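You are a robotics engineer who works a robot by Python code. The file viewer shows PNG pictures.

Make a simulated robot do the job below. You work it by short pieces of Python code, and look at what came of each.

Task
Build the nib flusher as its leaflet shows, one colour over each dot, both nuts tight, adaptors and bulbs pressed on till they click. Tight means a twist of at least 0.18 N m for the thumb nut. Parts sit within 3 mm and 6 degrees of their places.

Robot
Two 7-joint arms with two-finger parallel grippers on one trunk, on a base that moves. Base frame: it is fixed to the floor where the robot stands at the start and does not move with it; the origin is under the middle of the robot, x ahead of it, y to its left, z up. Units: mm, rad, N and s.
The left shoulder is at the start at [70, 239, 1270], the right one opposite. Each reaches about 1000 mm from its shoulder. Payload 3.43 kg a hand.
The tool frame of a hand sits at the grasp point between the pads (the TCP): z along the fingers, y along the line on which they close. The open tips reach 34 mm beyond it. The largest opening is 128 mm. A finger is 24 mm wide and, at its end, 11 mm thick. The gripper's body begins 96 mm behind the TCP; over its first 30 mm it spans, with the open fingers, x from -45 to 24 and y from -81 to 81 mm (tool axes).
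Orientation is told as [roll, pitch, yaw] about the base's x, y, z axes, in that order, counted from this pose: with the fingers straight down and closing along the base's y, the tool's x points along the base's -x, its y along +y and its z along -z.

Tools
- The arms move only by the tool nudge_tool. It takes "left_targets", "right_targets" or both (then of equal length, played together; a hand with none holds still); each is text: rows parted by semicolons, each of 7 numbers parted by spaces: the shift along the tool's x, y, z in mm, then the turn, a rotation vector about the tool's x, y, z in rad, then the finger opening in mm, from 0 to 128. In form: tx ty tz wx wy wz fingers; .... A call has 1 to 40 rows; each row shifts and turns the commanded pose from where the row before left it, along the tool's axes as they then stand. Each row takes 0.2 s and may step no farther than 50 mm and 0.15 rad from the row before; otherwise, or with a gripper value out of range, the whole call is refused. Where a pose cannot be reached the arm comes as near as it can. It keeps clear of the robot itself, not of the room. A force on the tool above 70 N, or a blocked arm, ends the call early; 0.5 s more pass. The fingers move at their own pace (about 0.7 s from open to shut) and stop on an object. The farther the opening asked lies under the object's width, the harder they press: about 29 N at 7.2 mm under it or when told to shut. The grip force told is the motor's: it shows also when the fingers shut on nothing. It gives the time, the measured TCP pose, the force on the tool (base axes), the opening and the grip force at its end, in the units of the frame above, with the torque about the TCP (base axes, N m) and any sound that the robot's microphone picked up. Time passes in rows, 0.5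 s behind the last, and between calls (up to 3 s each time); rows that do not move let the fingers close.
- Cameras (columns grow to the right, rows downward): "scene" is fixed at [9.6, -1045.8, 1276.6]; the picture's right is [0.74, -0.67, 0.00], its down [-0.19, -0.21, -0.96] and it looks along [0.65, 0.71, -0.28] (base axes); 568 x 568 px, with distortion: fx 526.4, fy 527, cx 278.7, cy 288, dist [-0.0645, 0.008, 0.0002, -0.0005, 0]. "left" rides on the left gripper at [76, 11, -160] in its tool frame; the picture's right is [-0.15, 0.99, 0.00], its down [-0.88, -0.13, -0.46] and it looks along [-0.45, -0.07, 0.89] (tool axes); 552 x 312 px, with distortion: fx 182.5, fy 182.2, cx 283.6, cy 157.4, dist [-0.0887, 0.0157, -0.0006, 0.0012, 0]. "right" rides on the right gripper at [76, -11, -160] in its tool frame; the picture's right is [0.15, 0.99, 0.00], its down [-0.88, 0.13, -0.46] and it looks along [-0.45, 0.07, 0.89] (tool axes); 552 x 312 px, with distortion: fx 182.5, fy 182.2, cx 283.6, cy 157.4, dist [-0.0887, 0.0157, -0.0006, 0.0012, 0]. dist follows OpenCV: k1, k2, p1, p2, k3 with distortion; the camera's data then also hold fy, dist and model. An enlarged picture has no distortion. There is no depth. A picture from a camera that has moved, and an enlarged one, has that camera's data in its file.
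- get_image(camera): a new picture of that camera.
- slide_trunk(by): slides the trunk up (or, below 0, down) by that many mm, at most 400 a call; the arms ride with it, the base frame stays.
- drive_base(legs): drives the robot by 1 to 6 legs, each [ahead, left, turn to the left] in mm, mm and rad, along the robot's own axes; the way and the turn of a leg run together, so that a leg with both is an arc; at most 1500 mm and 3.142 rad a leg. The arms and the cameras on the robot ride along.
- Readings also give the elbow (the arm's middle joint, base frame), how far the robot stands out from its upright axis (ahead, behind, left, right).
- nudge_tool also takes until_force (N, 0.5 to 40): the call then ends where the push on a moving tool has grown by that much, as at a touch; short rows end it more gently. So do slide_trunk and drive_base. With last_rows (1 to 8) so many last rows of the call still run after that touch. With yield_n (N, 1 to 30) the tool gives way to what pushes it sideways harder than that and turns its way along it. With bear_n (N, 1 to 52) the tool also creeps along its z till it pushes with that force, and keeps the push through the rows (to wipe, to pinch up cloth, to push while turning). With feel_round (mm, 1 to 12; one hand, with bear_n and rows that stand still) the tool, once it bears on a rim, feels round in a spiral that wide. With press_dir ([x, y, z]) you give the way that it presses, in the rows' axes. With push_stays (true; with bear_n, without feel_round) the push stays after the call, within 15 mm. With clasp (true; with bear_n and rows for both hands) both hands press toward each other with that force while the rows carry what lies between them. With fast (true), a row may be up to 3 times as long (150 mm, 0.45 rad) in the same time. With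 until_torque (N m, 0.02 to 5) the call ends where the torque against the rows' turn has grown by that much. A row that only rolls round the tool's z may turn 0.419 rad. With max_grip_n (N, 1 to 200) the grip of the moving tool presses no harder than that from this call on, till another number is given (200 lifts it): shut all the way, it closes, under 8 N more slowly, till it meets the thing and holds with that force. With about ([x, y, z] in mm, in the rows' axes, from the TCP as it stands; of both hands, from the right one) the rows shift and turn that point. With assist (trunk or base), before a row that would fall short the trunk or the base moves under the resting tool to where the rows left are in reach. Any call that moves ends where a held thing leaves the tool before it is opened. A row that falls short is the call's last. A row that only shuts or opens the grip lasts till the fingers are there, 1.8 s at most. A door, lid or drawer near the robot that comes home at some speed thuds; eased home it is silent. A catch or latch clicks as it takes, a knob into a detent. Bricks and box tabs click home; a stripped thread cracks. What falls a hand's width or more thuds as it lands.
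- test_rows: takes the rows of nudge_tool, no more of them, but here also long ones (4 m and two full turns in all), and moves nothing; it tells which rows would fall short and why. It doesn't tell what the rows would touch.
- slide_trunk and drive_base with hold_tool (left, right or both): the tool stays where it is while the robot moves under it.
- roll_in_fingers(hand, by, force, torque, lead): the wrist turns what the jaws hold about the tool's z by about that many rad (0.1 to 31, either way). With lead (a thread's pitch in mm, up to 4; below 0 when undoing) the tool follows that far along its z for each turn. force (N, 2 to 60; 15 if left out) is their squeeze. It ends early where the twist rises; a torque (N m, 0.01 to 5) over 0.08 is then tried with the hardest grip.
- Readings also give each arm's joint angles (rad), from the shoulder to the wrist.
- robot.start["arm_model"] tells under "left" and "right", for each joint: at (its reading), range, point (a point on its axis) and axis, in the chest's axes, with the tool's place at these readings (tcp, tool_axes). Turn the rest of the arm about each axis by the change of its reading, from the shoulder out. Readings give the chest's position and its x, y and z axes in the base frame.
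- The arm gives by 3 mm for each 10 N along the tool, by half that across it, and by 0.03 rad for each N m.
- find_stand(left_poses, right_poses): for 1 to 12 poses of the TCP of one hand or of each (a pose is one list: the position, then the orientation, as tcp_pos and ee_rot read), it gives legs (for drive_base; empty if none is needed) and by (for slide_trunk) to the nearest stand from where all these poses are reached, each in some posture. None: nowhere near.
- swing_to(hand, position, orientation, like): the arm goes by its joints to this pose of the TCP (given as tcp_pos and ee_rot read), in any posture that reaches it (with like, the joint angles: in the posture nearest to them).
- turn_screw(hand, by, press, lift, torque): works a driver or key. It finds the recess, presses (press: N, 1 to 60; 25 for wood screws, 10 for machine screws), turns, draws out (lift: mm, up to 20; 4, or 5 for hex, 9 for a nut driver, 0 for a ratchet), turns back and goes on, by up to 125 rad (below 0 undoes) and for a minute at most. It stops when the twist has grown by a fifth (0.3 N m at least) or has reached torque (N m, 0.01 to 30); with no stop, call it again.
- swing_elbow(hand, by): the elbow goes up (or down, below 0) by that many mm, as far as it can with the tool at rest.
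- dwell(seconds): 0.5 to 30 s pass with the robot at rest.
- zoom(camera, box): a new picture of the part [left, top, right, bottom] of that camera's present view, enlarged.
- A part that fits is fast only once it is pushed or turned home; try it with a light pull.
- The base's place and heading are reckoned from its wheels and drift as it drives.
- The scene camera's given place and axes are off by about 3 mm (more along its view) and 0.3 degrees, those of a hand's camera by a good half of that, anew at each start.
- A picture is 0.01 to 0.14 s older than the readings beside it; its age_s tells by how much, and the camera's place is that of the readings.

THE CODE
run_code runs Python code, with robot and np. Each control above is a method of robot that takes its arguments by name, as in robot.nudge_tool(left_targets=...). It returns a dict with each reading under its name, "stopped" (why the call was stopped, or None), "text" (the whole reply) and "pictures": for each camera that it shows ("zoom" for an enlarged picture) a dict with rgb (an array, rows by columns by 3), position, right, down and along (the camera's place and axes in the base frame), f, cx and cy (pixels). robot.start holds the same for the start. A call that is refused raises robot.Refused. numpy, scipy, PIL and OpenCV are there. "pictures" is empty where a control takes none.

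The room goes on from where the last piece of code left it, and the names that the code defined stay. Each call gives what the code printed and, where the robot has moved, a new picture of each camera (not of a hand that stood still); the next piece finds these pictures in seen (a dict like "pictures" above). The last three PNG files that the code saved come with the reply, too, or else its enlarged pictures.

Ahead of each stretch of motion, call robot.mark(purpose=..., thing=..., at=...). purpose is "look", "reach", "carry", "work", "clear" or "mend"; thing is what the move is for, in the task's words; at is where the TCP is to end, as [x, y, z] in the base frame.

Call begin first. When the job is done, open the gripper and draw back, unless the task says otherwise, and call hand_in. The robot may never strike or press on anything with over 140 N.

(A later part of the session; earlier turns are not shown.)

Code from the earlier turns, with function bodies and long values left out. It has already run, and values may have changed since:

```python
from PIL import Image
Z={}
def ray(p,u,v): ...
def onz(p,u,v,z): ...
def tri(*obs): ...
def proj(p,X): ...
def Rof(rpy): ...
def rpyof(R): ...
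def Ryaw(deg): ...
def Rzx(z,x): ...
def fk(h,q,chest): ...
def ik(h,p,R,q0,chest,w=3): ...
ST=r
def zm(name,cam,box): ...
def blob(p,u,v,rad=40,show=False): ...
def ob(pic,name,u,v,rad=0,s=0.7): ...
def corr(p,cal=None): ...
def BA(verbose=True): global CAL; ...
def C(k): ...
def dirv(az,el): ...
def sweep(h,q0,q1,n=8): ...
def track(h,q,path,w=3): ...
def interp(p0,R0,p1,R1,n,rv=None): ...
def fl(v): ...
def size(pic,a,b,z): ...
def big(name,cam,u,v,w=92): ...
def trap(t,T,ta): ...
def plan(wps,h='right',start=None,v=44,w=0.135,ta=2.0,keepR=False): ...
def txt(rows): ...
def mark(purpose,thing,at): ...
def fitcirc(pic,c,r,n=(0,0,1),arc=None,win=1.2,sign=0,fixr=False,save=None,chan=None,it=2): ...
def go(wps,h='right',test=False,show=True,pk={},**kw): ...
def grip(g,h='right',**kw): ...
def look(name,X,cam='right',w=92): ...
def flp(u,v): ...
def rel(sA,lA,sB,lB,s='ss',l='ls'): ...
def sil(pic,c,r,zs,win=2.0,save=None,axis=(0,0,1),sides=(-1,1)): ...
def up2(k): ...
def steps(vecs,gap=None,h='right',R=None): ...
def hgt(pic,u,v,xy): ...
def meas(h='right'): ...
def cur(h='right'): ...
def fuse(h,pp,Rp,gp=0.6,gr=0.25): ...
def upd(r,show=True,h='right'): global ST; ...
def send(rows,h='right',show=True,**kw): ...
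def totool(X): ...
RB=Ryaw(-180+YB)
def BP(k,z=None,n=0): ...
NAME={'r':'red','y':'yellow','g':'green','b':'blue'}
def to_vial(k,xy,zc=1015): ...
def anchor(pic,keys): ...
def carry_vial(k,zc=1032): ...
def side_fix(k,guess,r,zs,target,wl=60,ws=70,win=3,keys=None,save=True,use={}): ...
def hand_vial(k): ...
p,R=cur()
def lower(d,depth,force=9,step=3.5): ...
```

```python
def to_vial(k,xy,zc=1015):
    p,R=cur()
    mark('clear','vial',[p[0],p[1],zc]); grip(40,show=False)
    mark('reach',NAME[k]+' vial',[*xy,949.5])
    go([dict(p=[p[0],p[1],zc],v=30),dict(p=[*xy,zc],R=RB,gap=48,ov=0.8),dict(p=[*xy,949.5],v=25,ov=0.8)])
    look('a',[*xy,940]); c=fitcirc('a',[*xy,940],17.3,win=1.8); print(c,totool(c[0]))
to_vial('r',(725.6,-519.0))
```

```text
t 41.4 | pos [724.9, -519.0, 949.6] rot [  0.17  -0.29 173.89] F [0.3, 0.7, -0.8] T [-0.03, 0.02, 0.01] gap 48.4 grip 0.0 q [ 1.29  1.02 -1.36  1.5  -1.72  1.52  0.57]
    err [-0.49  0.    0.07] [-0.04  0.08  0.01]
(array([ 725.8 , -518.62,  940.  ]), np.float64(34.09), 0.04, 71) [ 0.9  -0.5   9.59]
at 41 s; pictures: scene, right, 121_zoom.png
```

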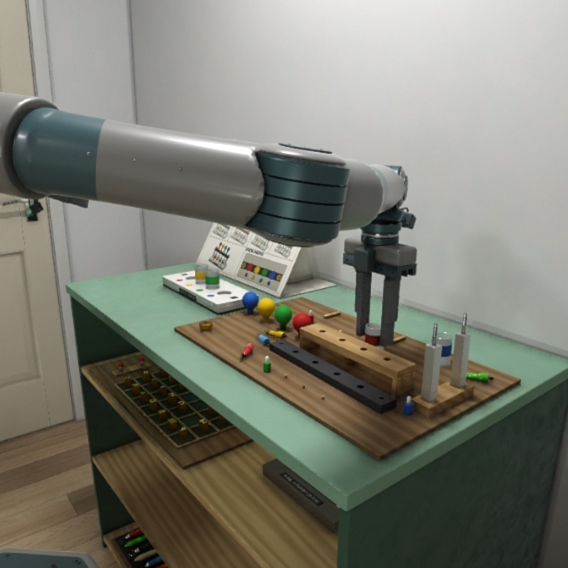

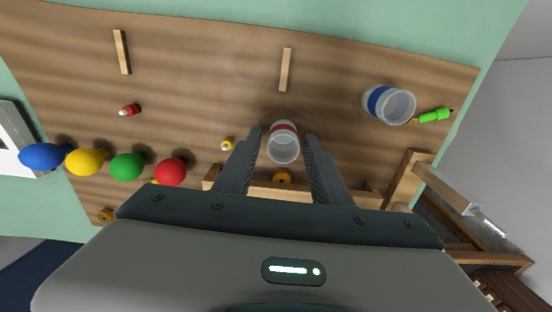

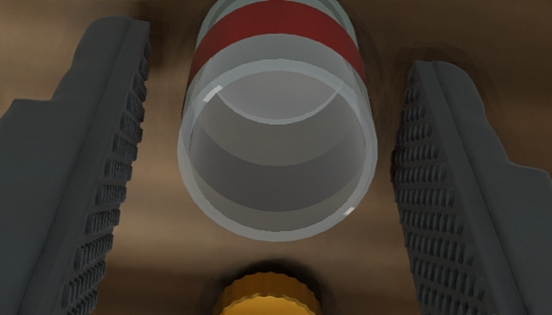

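```python
look('r15',[662,-513,900],w=70); look('r16',[712.7,-450.7,900],w=70); look('r17',[752.5,-335,900],w=70)
def carry_vial(k,zc=1032):
    grip(28.5); p,R=cur(); T=BP(k)
    mark('carry',NAME[k]+' vial',[T[0],T[1],961])
    go([dict(p=[p[0],p[1],zc],v=30),dict(p=[T[0]+1,T[1]+1,zc],R=RB,v=42,ov=1.0),dict(p=[T[0]+1,T[1]+1,980],v=22,ov=1.0)])
    p,R=cur()
    d=side_fix(k,p+[0,0,-62],17,np.arange(4,24,2),T); hand_vial(k); return d
d=carry_vial('r')
Image.fromarray(Z['r15']['rgb']).save('c3.png')
```

```text
t 42.2 | pos [724.8, -519.4, 949.5] rot [  0.17  -0.34 173.89] F [-0.3, 0.0, 0.2] T [0.03, 0.0, 0.02] gap 31.9 grip 11.9 q [ 1.29  1.02 -1.36  1.5  -1.71  1.52  0.57]
t 47.4 | pos [727.7, 69.6, 979.5] rot [  0.     0.17 173.95] F [0.4, 0.4, -1.1] T [0.01, 0.02, 0.02] gap 31.9 grip 11.1 q [ 1.41 -0.04 -1.46  1.24 -1.76  1.62  1.36]
    err [-0.68  0.68 -0.35] [-0.   -0.04  0.02]
left anchor [-2.28  0.93  0.  ] 1 edges [-0.49 -0.75] mad [0.07 0.07] off -0.62
scene anchor [0.58 0.94 0.  ] 1 edges [ 1.35 -0.45] mad [0.   1.99] off 1.35
move by [-1.57 -1.13]
rim tool [1.74 0.04 9.23] foot [729.61  69.35 918.28] recess (array([728.38,  68.2 , 907.3 ]), 35.2, 0.02, 24) move [ -1.22  -1.15 -10.98]
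at 47 s; pictures: scene, right, side.png, c1.png, c3.png
```

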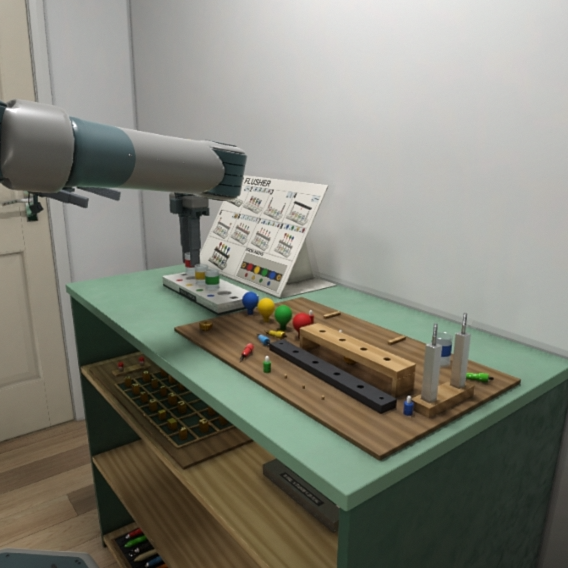

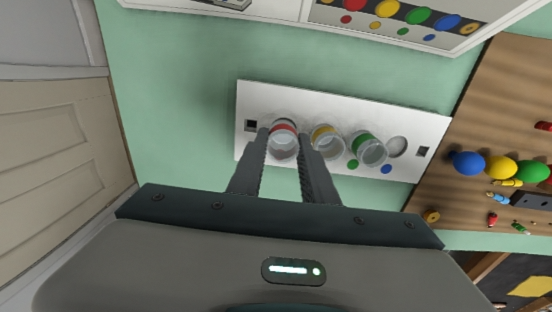

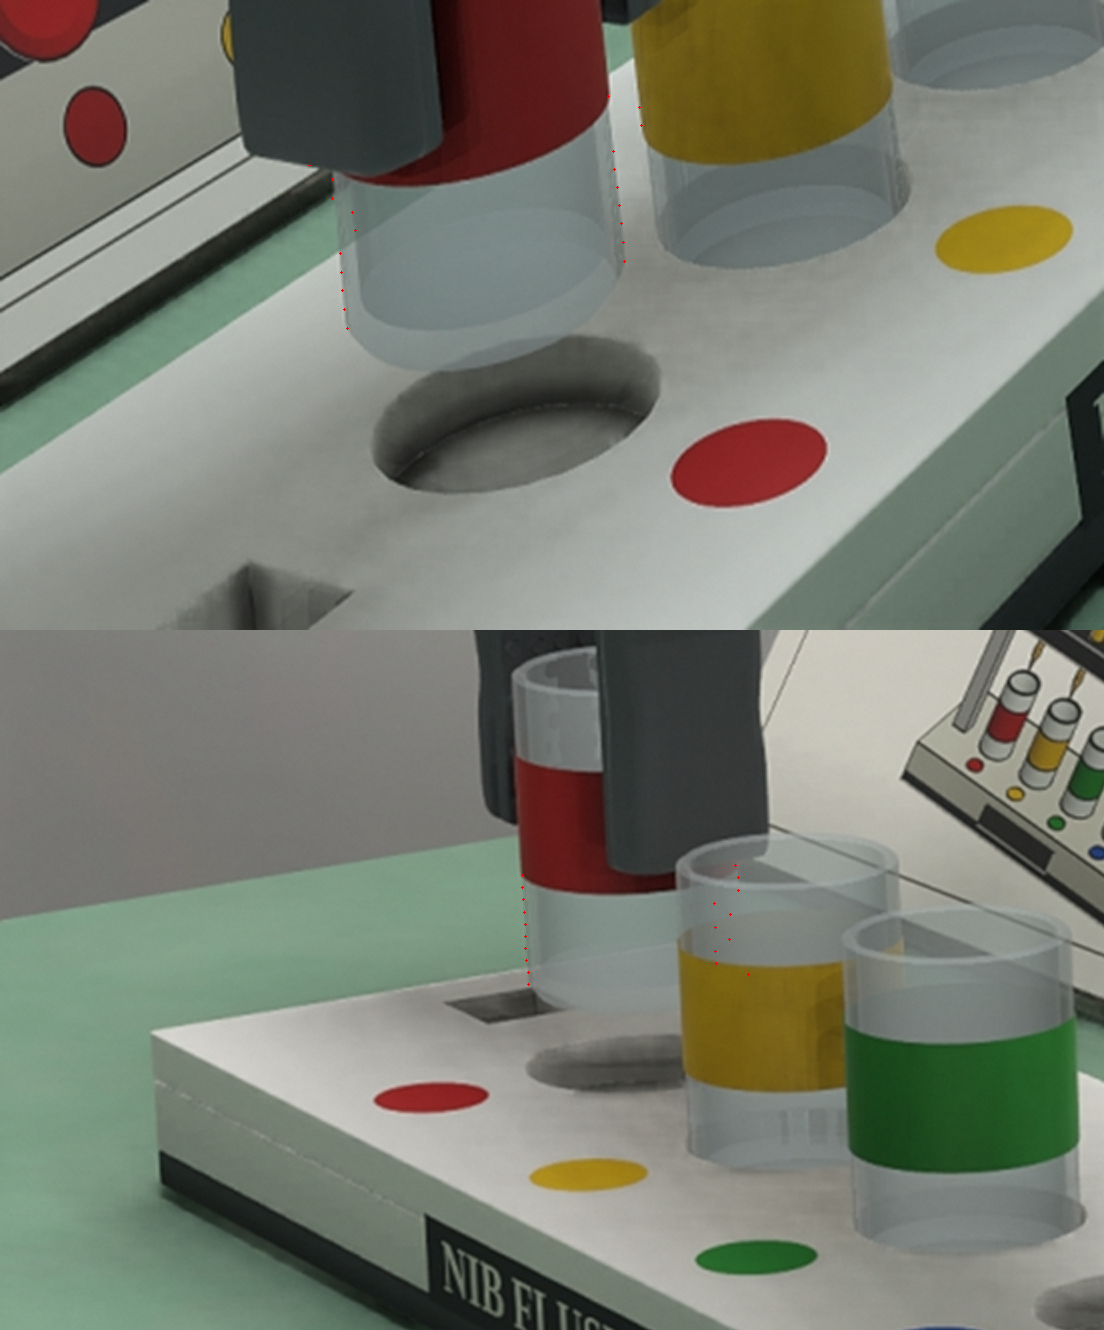

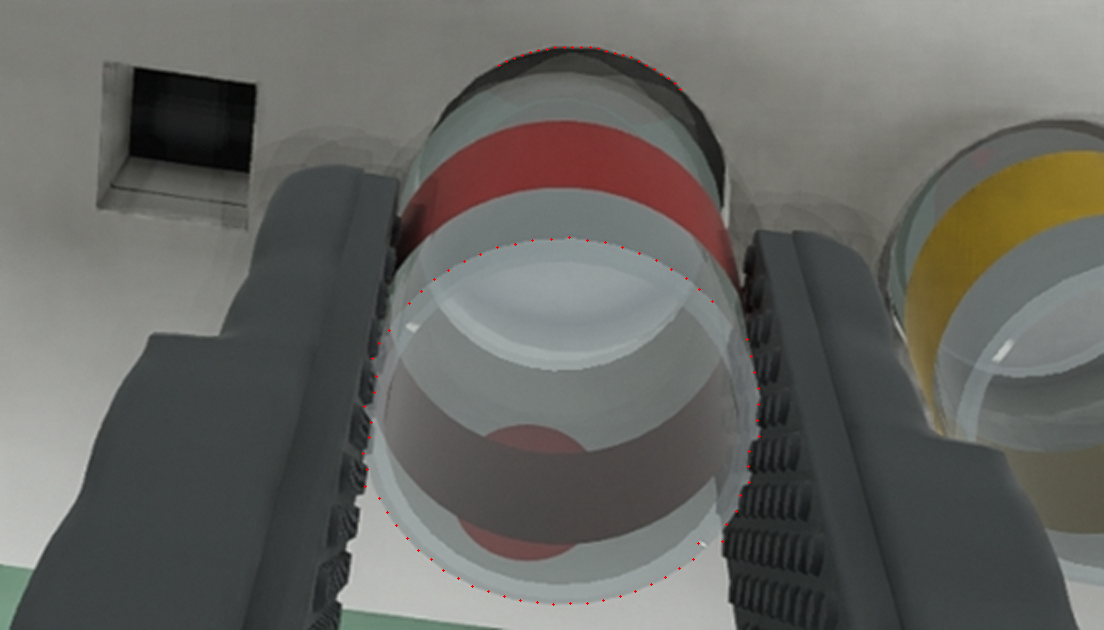

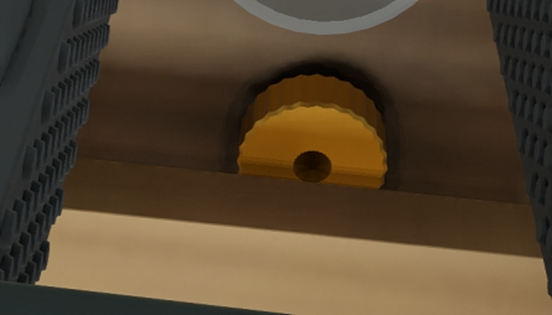

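```python
lower([-1.45,-1.15],26)
look('ss2',BP('r',925),'scene',60)
assert meas()[0][2]<962.5
to_vial('b',(772.5,-626.1))
```

```text
t 49.9 | pos [728.2, 69.7, 959.3] rot [  0.11   0.   173.95] F [-1.8, -0.5, 0.9] T [-0.1, 0.1, -0.01] gap 31.9 grip 12.1 q [ 1.39 -0.04 -1.48  1.22 -1.78  1.6   1.35]
    ["stopped in row 8 (right hand): the force on the tool changed by as much as was asked; the commanded pose now lies on the row's line, as far along as the tool got"]
t 56.4 | pos [771.0, -629.2, 947.5] rot [  0.11   0.29 173.95] F [-0.2, 0.2, 0.8] T [0.0, -0.02, 0.04] gap 46.9 grip 0.0 q [ 1.34  0.97 -1.38  1.06 -1.69  1.5   0.19]
    err [-1.05 -2.17 -1.4 ] [-0.04 -0.07  0.02]
(array([ 773.42, -625.23,  940.  ]), np.float64(33.97), 0.01, 70) [ 1.95 -4.22  7.5 ]
at 56 s; pictures: scene, right, 141_zoom.png, 146_zoom.png
```

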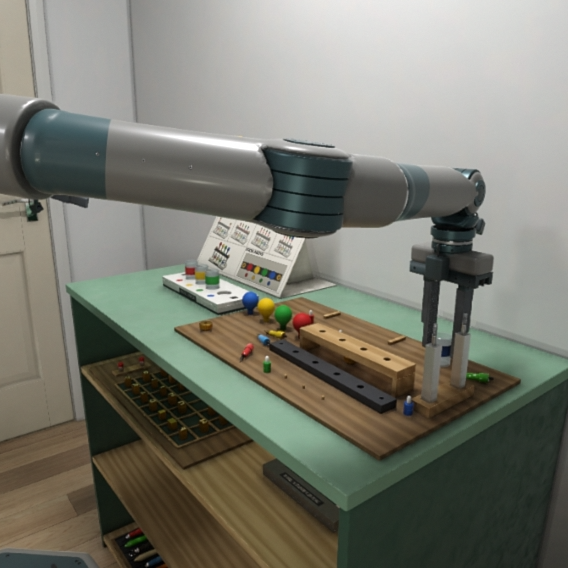

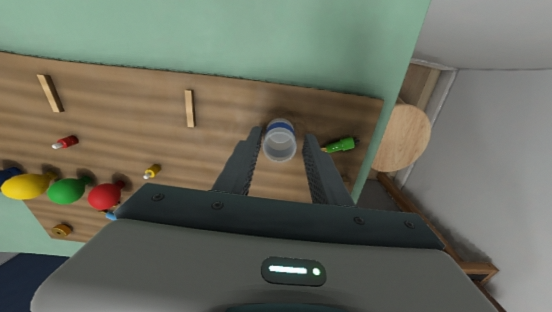

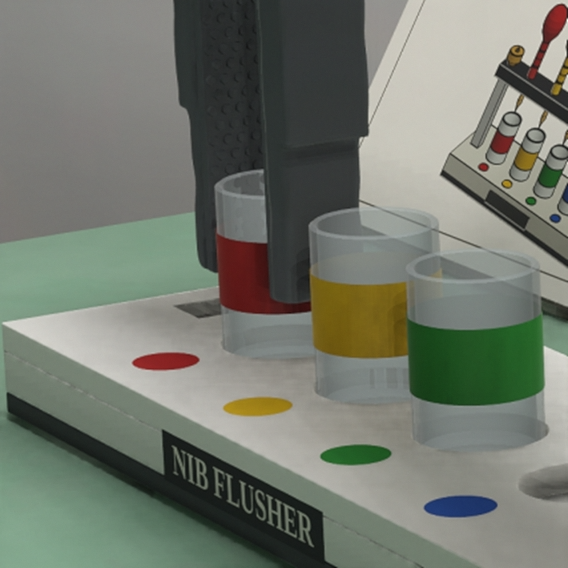

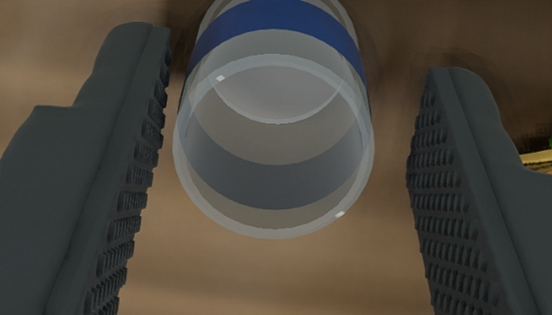

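```python
send([[1.5,-3.8,-1.5,0,0,0,44]],show=False)
d=carry_vial('b',zc=1028)
```

```text
t 59.1 | pos [773.6, -625.2, 949.6] rot [ -0.23   0.23 174.01] F [-0.9, -0.1, 1.2] T [0.02, 0.03, -0.03] gap 32.1 grip 14.6 q [ 1.34  0.96 -1.38  1.06 -1.68  1.5   0.2 ]
t 64.6 | pos [711.5, -92.2, 979.6] rot [ -0.23   0.06 174.01] F [-0.1, -0.2, -0.3] T [-0.01, 0.0, -0.03] gap 32.1 grip 14.3 q [ 1.38  0.34 -1.43  1.63 -1.75  1.65  1.37]
    err [ 0.12  0.16 -0.28] [ 0.06 -0.02  0.04]
left anchor [-0.05 -1.44  0.  ] 1 edges [2.77 0.19] mad [0.08 0.07] off 0.19
scene anchor [0.35 0.74 0.  ] 1 edges [ 0.15 -0.15] mad [0.11 0.19] off 0.0
move by [-1.   -0.99]
rim tool [-3.46  0.78 18.23] foot [708.08 -92.35 909.36] recess (array([710.49, -93.09, 907.3 ]), 35.2, 0.04, 24) move [ 2.41 -0.74 -2.06]
at 65 s; pictures: scene, right, side.png, c1.png
```

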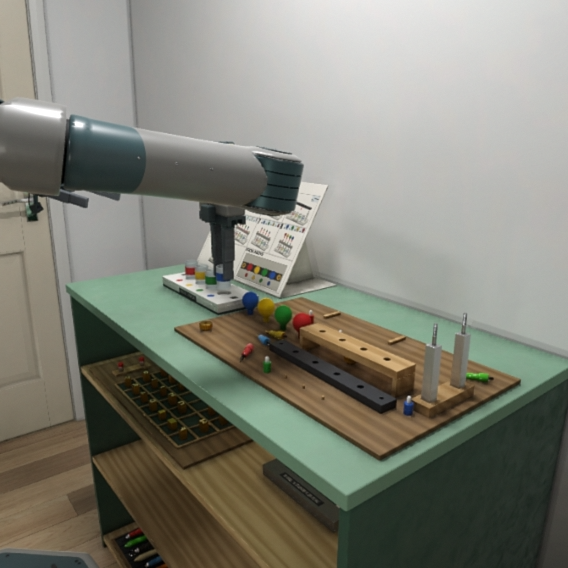

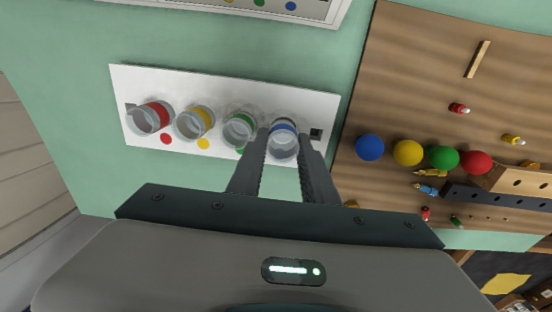

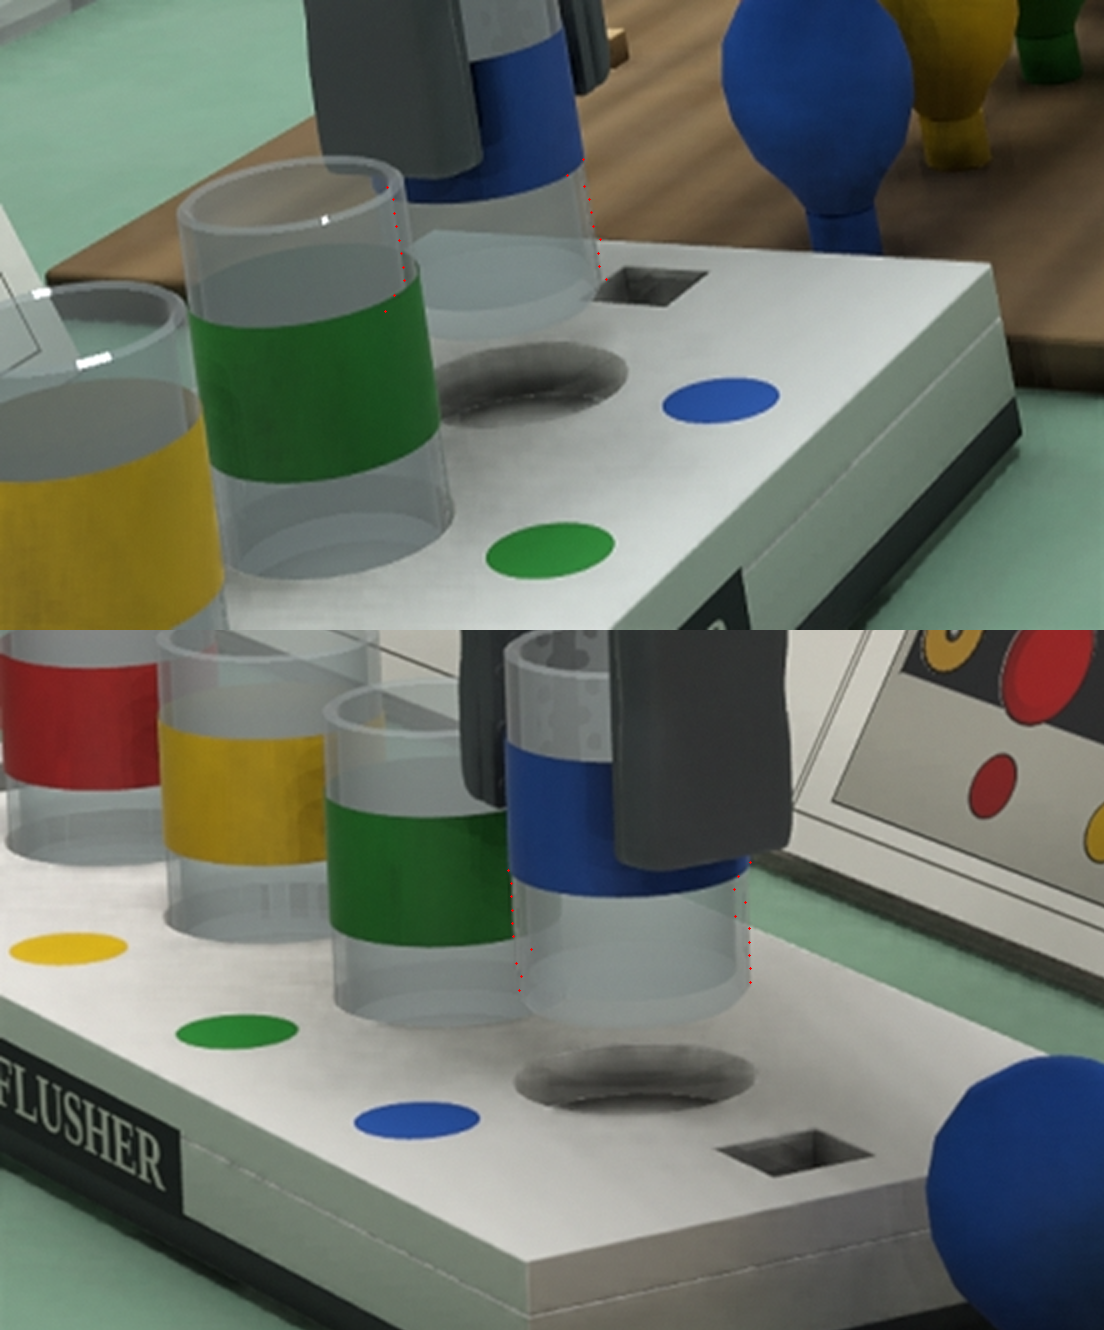

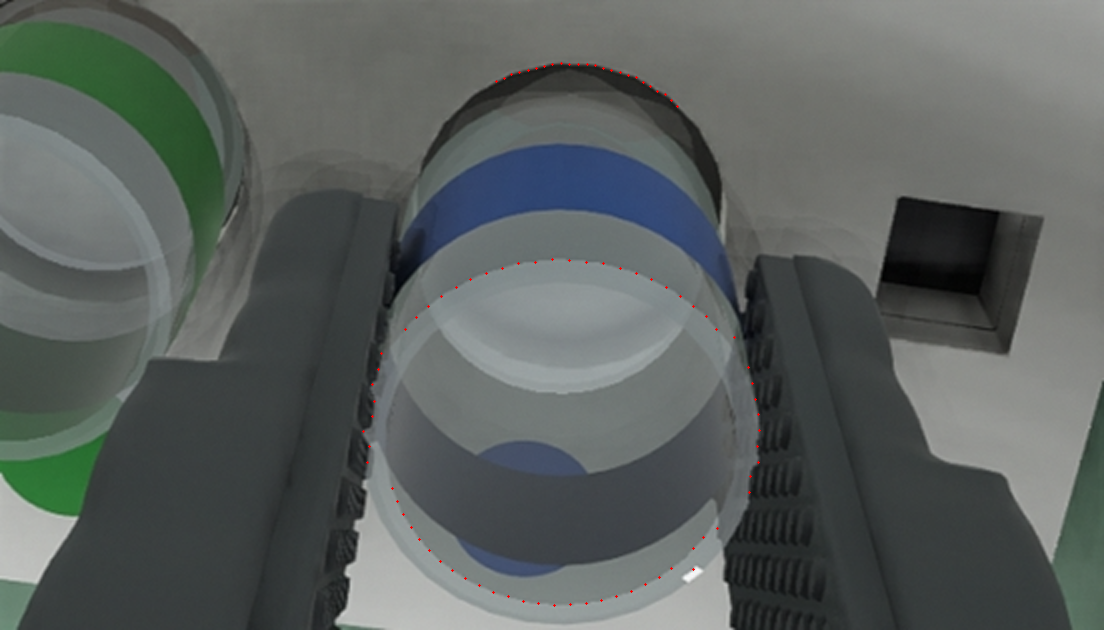

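```python
lower([-0.9,-0.95],26)
look('ss2',BP('b',925),'scene',60)
# posts: top-face corners
print('p1 corners',tri((C('s6'),93,89),(C('r9'),254,274)),tri((C('s6'),147,107),(C('r9'),288,277)),tri((C('s6'),187,92),(C('r9'),299.5,245)))
print('p2 corners',tri((C('s6'),267,23),(C('r9'),297,110)),tri((C('s6'),358,26),(C('r9'),347,75)))
print('stand corner',tri((C('s6'),381,332),(C('r7'),366,219)))
zm('s13','scene',[415,305,480,370]); zm('s14','scene',[410,360,480,430])
```

```text
t 67.0 | pos [710.3, -92.5, 960.7] rot [ -0.11   0.   174.01] F [-0.8, 0.9, 1.3] T [-0.01, 0.04, 0.03] gap 32.1 grip 14.4 q [ 1.35  0.34 -1.45  1.62 -1.77  1.63  1.36]
    ["stopped in row 8 (right hand): the force on the tool changed by as much as was asked; the commanded pose now lies on the row's line, as far along as the tool got"]
p1 corners (array([ 614.78, -689.54,  989.36]), [0.1, 0.1]) (array([ 614.23, -704.03,  989.48]), [0.4, 0.4]) (array([ 629.02, -705.97,  989.58]), [0.1, 0.1])
p2 corners (array([ 684.5 , -695.41,  989.03]), [0.0, 0.0]) (array([ 698.63, -711.83,  989.14]), [0.4, 0.4])
stand corner (array([ 710.43, -721.82,  903.81]), [0.0, 0.0])
at 67 s; pictures: scene, right, 161_zoom.png, 162_zoom.png, 163_zoom.png
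```

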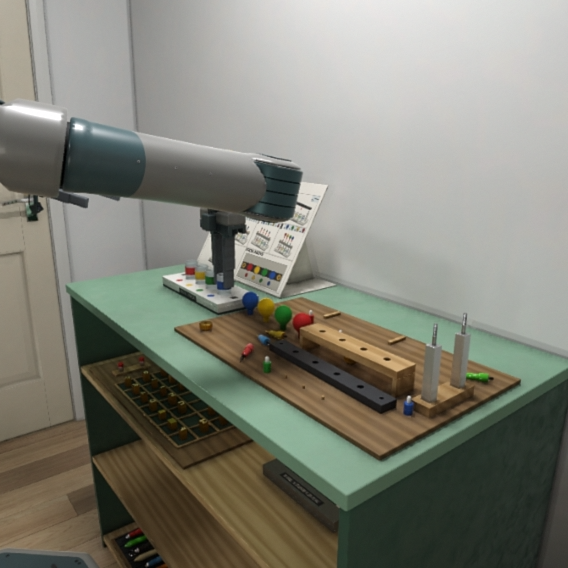

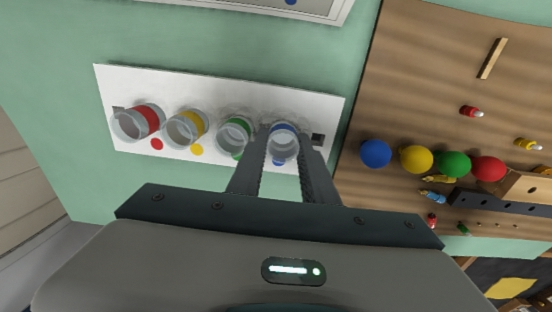

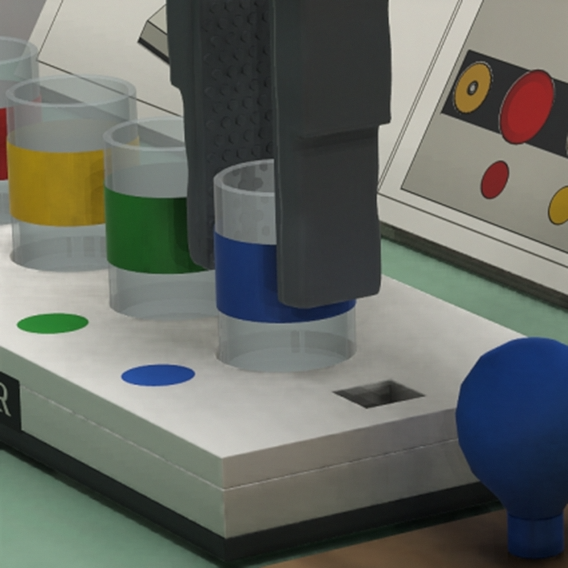

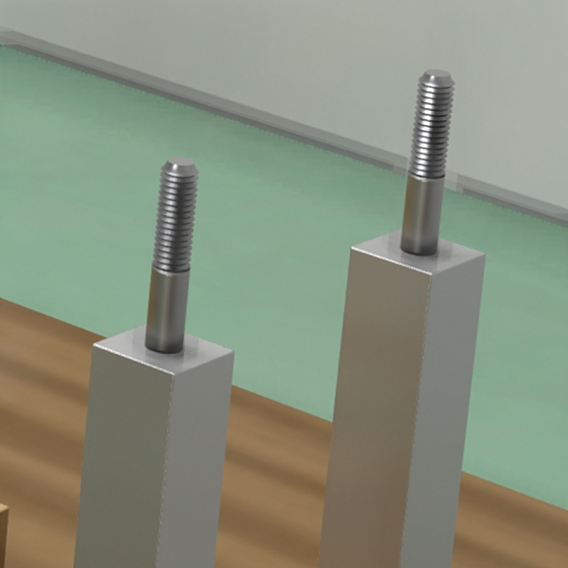

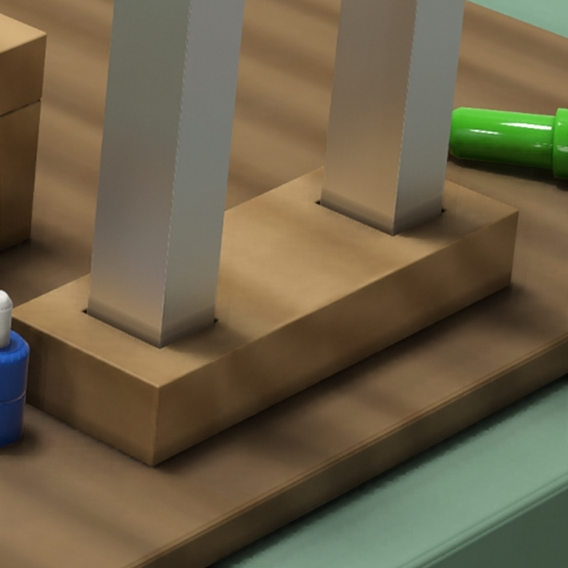

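```python
RP=Ryaw(-185.2)
def to_post(xy,g0,zc=1075):
    p,R=cur()
    mark('clear','flusher base',[p[0],p[1],zc]); grip(g0,show=False)
    mark('reach','post',[*xy,989])
    go([dict(p=[p[0],p[1],zc],v=35),dict(p=[*xy,zc],R=RP,gap=36,ov=1.0),dict(p=[*xy,989],v=25,ov=0.8)])
    look('a',[*xy,985],w=70); Image.fromarray(up2('a')).save('c1.png')
to_post((691.5,-703.6),40)
```

```text
t 73.5 | pos [691.3, -704.3, 989.2] rot [  0.06   0.11 174.64] F [0.1, 0.4, 0.3] T [-0.04, -0.04, -0.03] gap 36.7 grip 0.0 q [ 1.36  1.2  -1.38  1.22 -1.64  1.54  0.11]
    err [-0.14 -0.49  0.14] [-0.02 -0.03 -0.04]
at 74 s; pictures: scene, right, c1.png
```

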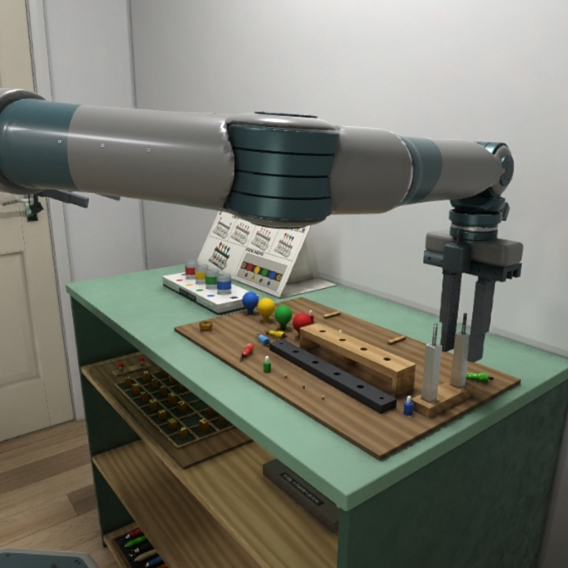

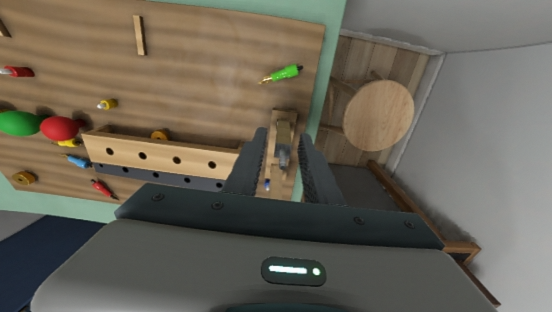

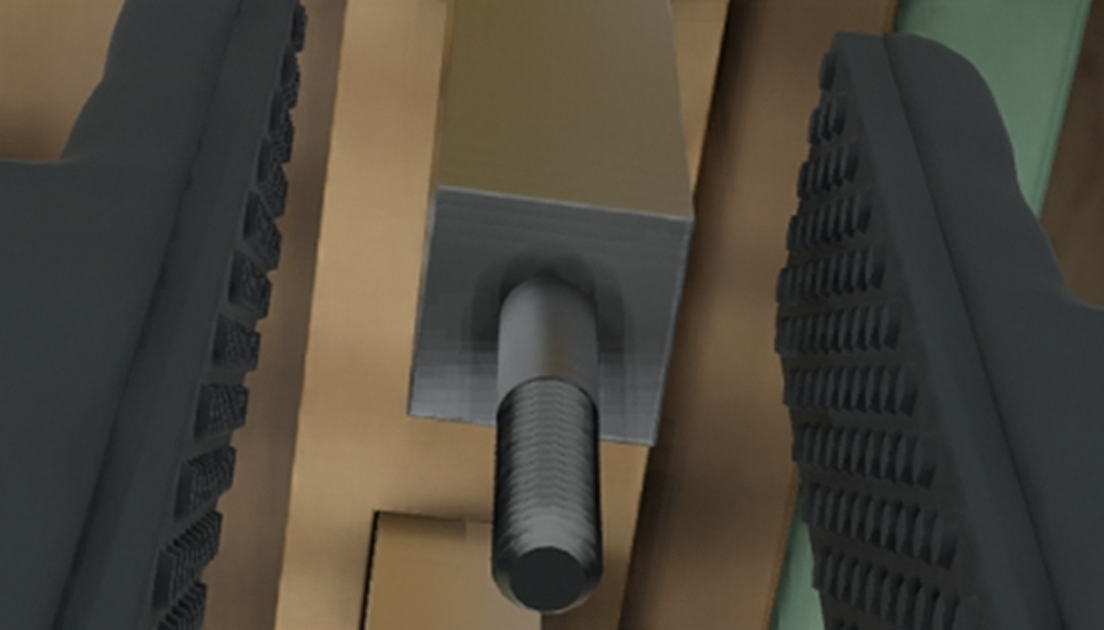

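```python
def h2(u,v): return (u-.5)/2,(v-.5)/2
def post_tool(c4,z=989.3,pic='a'):
    Q=np.array([totool(onz(C(pic),*h2(*q),z)) for q in c4]); print(Q)
    print('centre',Q.mean(0),'sides',[round(np.linalg.norm(Q[i]-Q[i-1]),2) for i in range(4)],'yaw',np.degrees(np.arctan2(-(Q[1]-Q[0]+Q[2]-Q[3])[0],(Q[1]-Q[0]+Q[2]-Q[3])[1])))
    return Q.mean(0)
c=post_tool([(437,186),(694,218),(654,445),(408,415)])
print('stud top',totool(onz(C('a'),*h2(548,578),1020.6)))
```

```text
[[ 9.71 -8.73 -0.09]
 [ 9.89  7.01 -0.07]
 [-5.85  7.09 -0.1 ]
 [-5.99 -8.59 -0.12]]
centre [ 1.94 -0.81 -0.1 ] sides [np.float64(15.7), np.float64(15.75), np.float64(15.74), np.float64(15.68)] yaw -0.5800766943854021
stud top [  1.65  -0.62 -31.4 ]
at 74 s; pictures: none, as the robot has not moved
```

```python
send([[1.6,-0.7,0,0,0,0,24]],show=False); grip(5)
look('a',meas()[0],w=70); Image.fromarray(up2('a')).save('c1.png')
print(ST['right_contact_force'])
```

```text
t 74.8 | pos [693.1, -703.6, 989.9] rot [  0.29  -0.11 174.58] F [-0.7, -0.9, 1.2] T [-0.18, 0.01, 0.01] gap 15.2 grip 29.2 q [ 1.37  1.19 -1.38  1.22 -1.65  1.55  0.12]
[-0.7, -0.9, 1.2]
at 75 s; pictures: scene, right, c1.png
```

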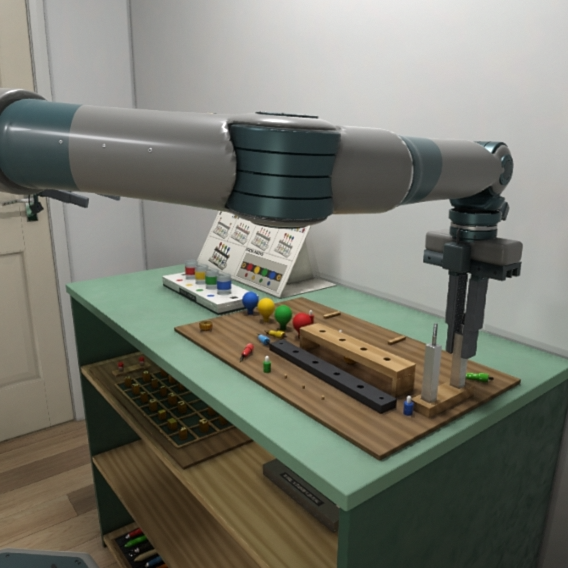

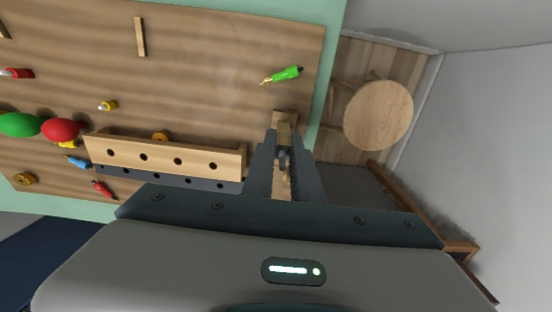

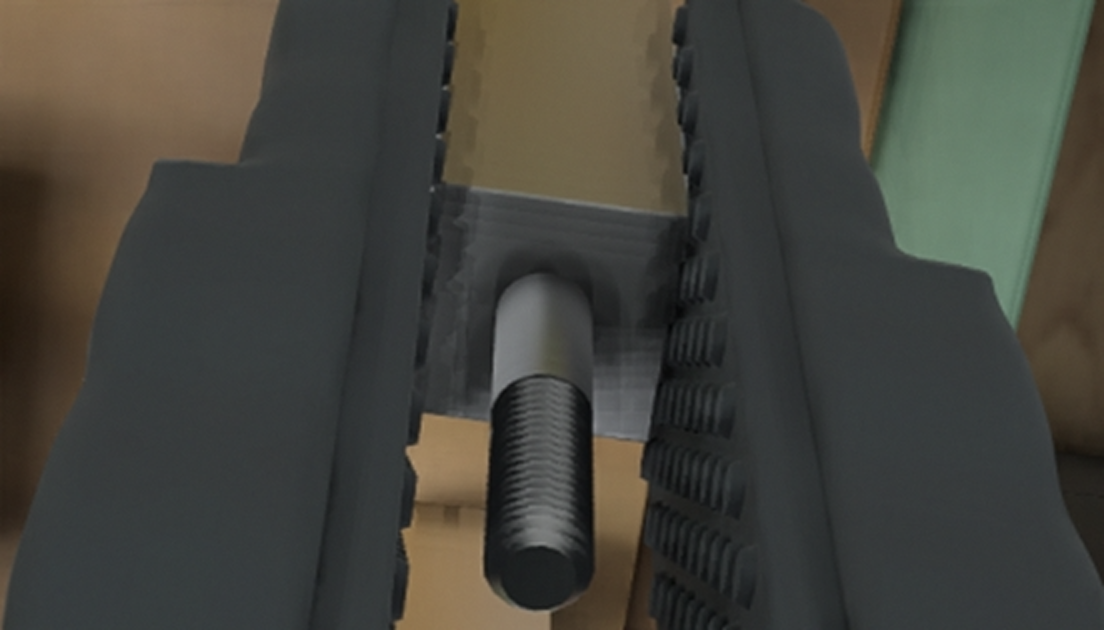

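```python
def carry_post(k,zc=1078,z1=1020):
    p,R=cur(); T=BP(k)
    mark('carry','post',[T[0],T[1],990])
    go([dict(p=[p[0],p[1],p[2]+24],v=10),dict(p=[p[0],p[1],zc],v=30,ov=1.5),dict(p=[T[0],T[1],zc],R=RB,v=45,ov=1.0),dict(p=[T[0],T[1],z1],v=22,ov=1.0)])
    look('a',BP(k,935),w=60); look('ls',BP(k,925),'left',60); look('ss',BP(k,925),'scene',50)
    Image.fromarray(up2('a')).save('c1.png'); Image.fromarray(up2('ls')[::-1,::-1]).save('c2.png'); Image.fromarray(up2('ss')).save('c3.png')
carry_post('L')
```

```text
t 82.1 | pos [731.0, 109.9, 1020.7] rot [ -0.11   0.11 174.12] F [-0.3, 0.2, -1.4] T [0.02, -0.03, 0.03] gap 15.1 grip 28.9 q [ 1.5  -0.13 -1.49  1.11 -1.67  1.61  1.34]
    err [-0.97 -1.04  0.49] [ 0.03 -0.03  0.07]
at 82 s; pictures: scene, right, c1.png, c2.png, c3.png
```

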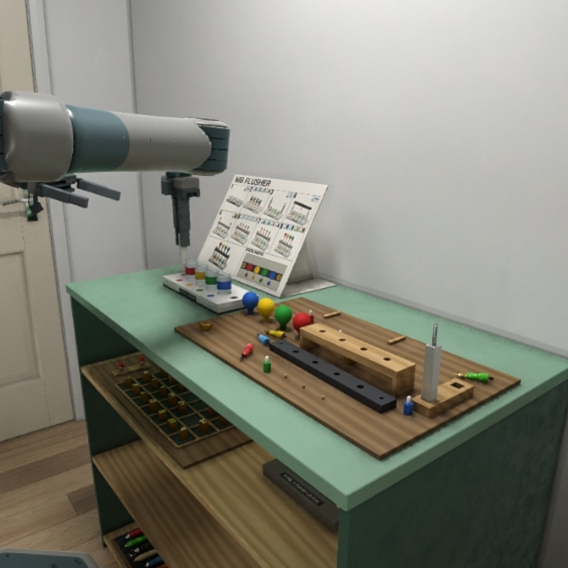

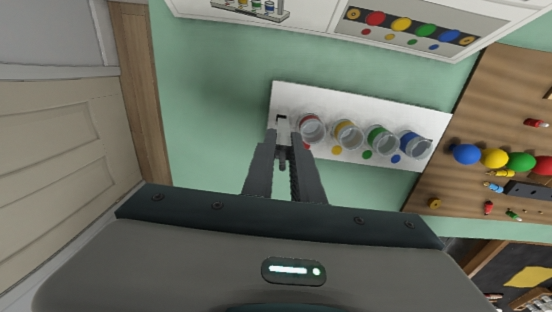

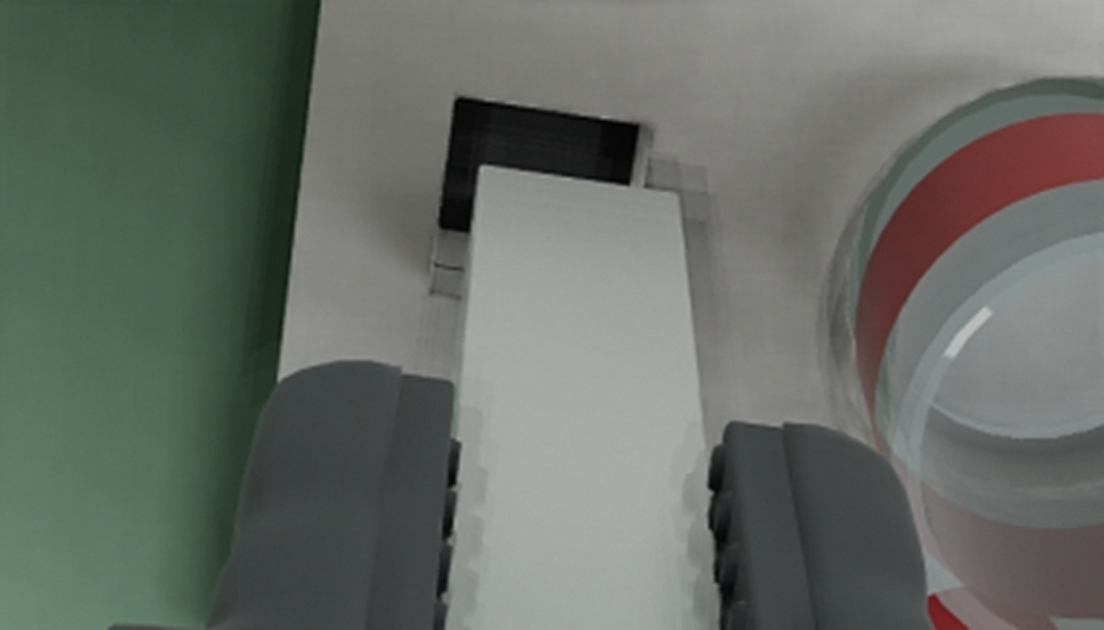

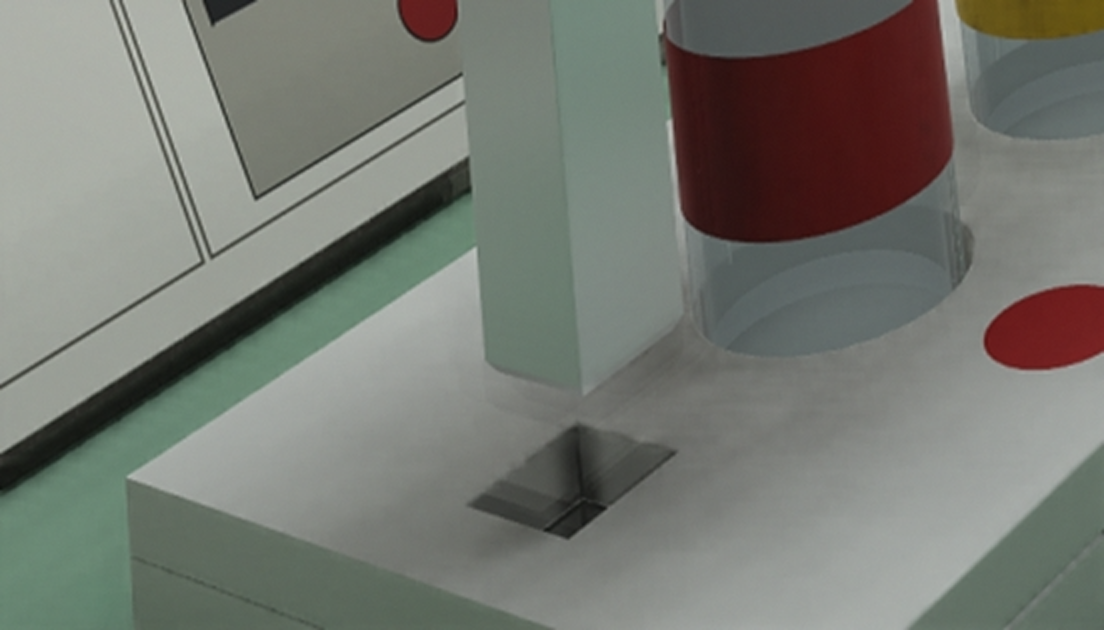

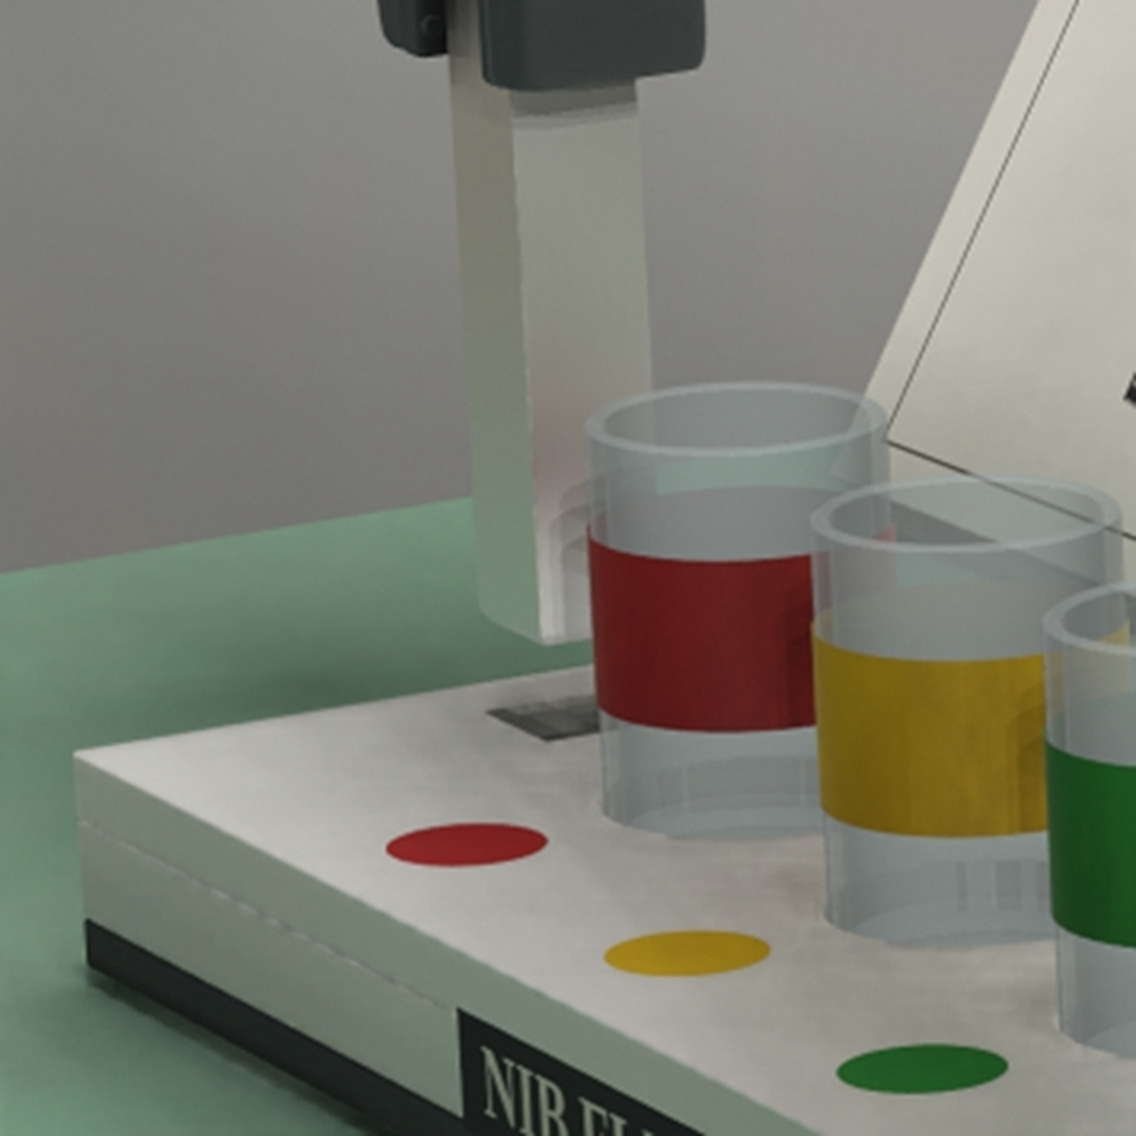

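```python
def f2(u,v): return flp(*h2(u,v))
def reld(pairs):
    """pairs: (pic,(target px),(held px)) in 2x pictures; returns target-held"""
    cv=lambda k,q:(f2(*q) if Z[k]['cam']=='left' else h2(*q))
    T,rt=tri(*[(C(k),*cv(k,a)) for k,a,b in pairs]); A=[];B=[]
    for k,a,b in pairs:
        p=C(k); uv0=proj(p,T); J=np.array([(proj(p,T+e*0.5)-proj(p,T-e*0.5)) for e in np.eye(3)]).T
        A.append((p,*(np.array(cv(k,b))-np.array(cv(k,a))+uv0)))
    H,rh=tri(*A); print('target',T,rt,'held',H,rh,'move',T-H); return T-H
reld([('a',(455,95),(479,165)),('ls',(466,504),(485,359))])
reld([('ss',(485,711),(481,610)),('ls',(568,541),(583,395))])
reld([('ss',(548,741),(545,645)),('ls',(679,451),(683,318))])
zb=908.0
A1,A2,A3=[onz(C('a'),*h2(*q),zb) for q in [(455,95),(653,124),(429,293)]]; B1,B2=[onz(C('a'),*h2(*q),zb+14.3) for q in [(479,165),(680,193)]]
print(np.linalg.norm(A1-A2),np.linalg.norm(A1-A3),np.linalg.norm(B1-B2),(A1+A2-B1-B2)/2,np.degrees(np.arctan2(*(A1-A2)[:2])),np.degrees(np.arctan2(*(B1-B2)[:2])))
```

```text
target [741.73 119.13 908.09] [0.4, 0.4] held [739.49 116.72 921.39] [0.0, 0.0] move [  2.23   2.41 -13.3 ]
target [725.29 120.38 908.05] [0.4, 0.4] held [723.87 117.73 920.93] [0.1, 0.1] move [  1.42   2.65 -12.88]
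target [723.37 103.75 908.19] [0.3, 0.3] held [722.59 101.77 920.43] [0.2, 0.2] move [  0.77   1.97 -12.25]
16.43906667175637 16.868714754010227 15.959835645030086 [  1.91   2.21 -14.3 ] 5.801245998378616 5.467421144729858
at 82 s; pictures: none, as the robot has not moved
```

```python
send(steps([[1.1,1.7,-5],[0.4,0.55,-5.5]]))
def views(X,wa=60,wl=60,ws=50):
    look('a',X,w=wa); look('ls',X,'left',wl); look('ss',X,'scene',ws)
    Image.fromarray(up2('a')).save('c1.png'); Image.fromarray(up2('ls')[::-1,::-1]).save('c2.png'); Image.fromarray(up2('ss')[250:880,:1104]).save('c3.png')
views(BP('L',912),45,45,40)
```

```text
t 83.0 | pos [732.3, 113.7, 1010.1] rot [ -0.11   0.11 174.12] F [0.1, 0.6, -0.4] T [0.01, -0.02, -0.03] gap 15.1 grip 29.2 q [ 1.49 -0.14 -1.5   1.09 -1.68  1.6   1.33]
at 83 s; pictures: scene, right, c1.png, c2.png, c3.png
```

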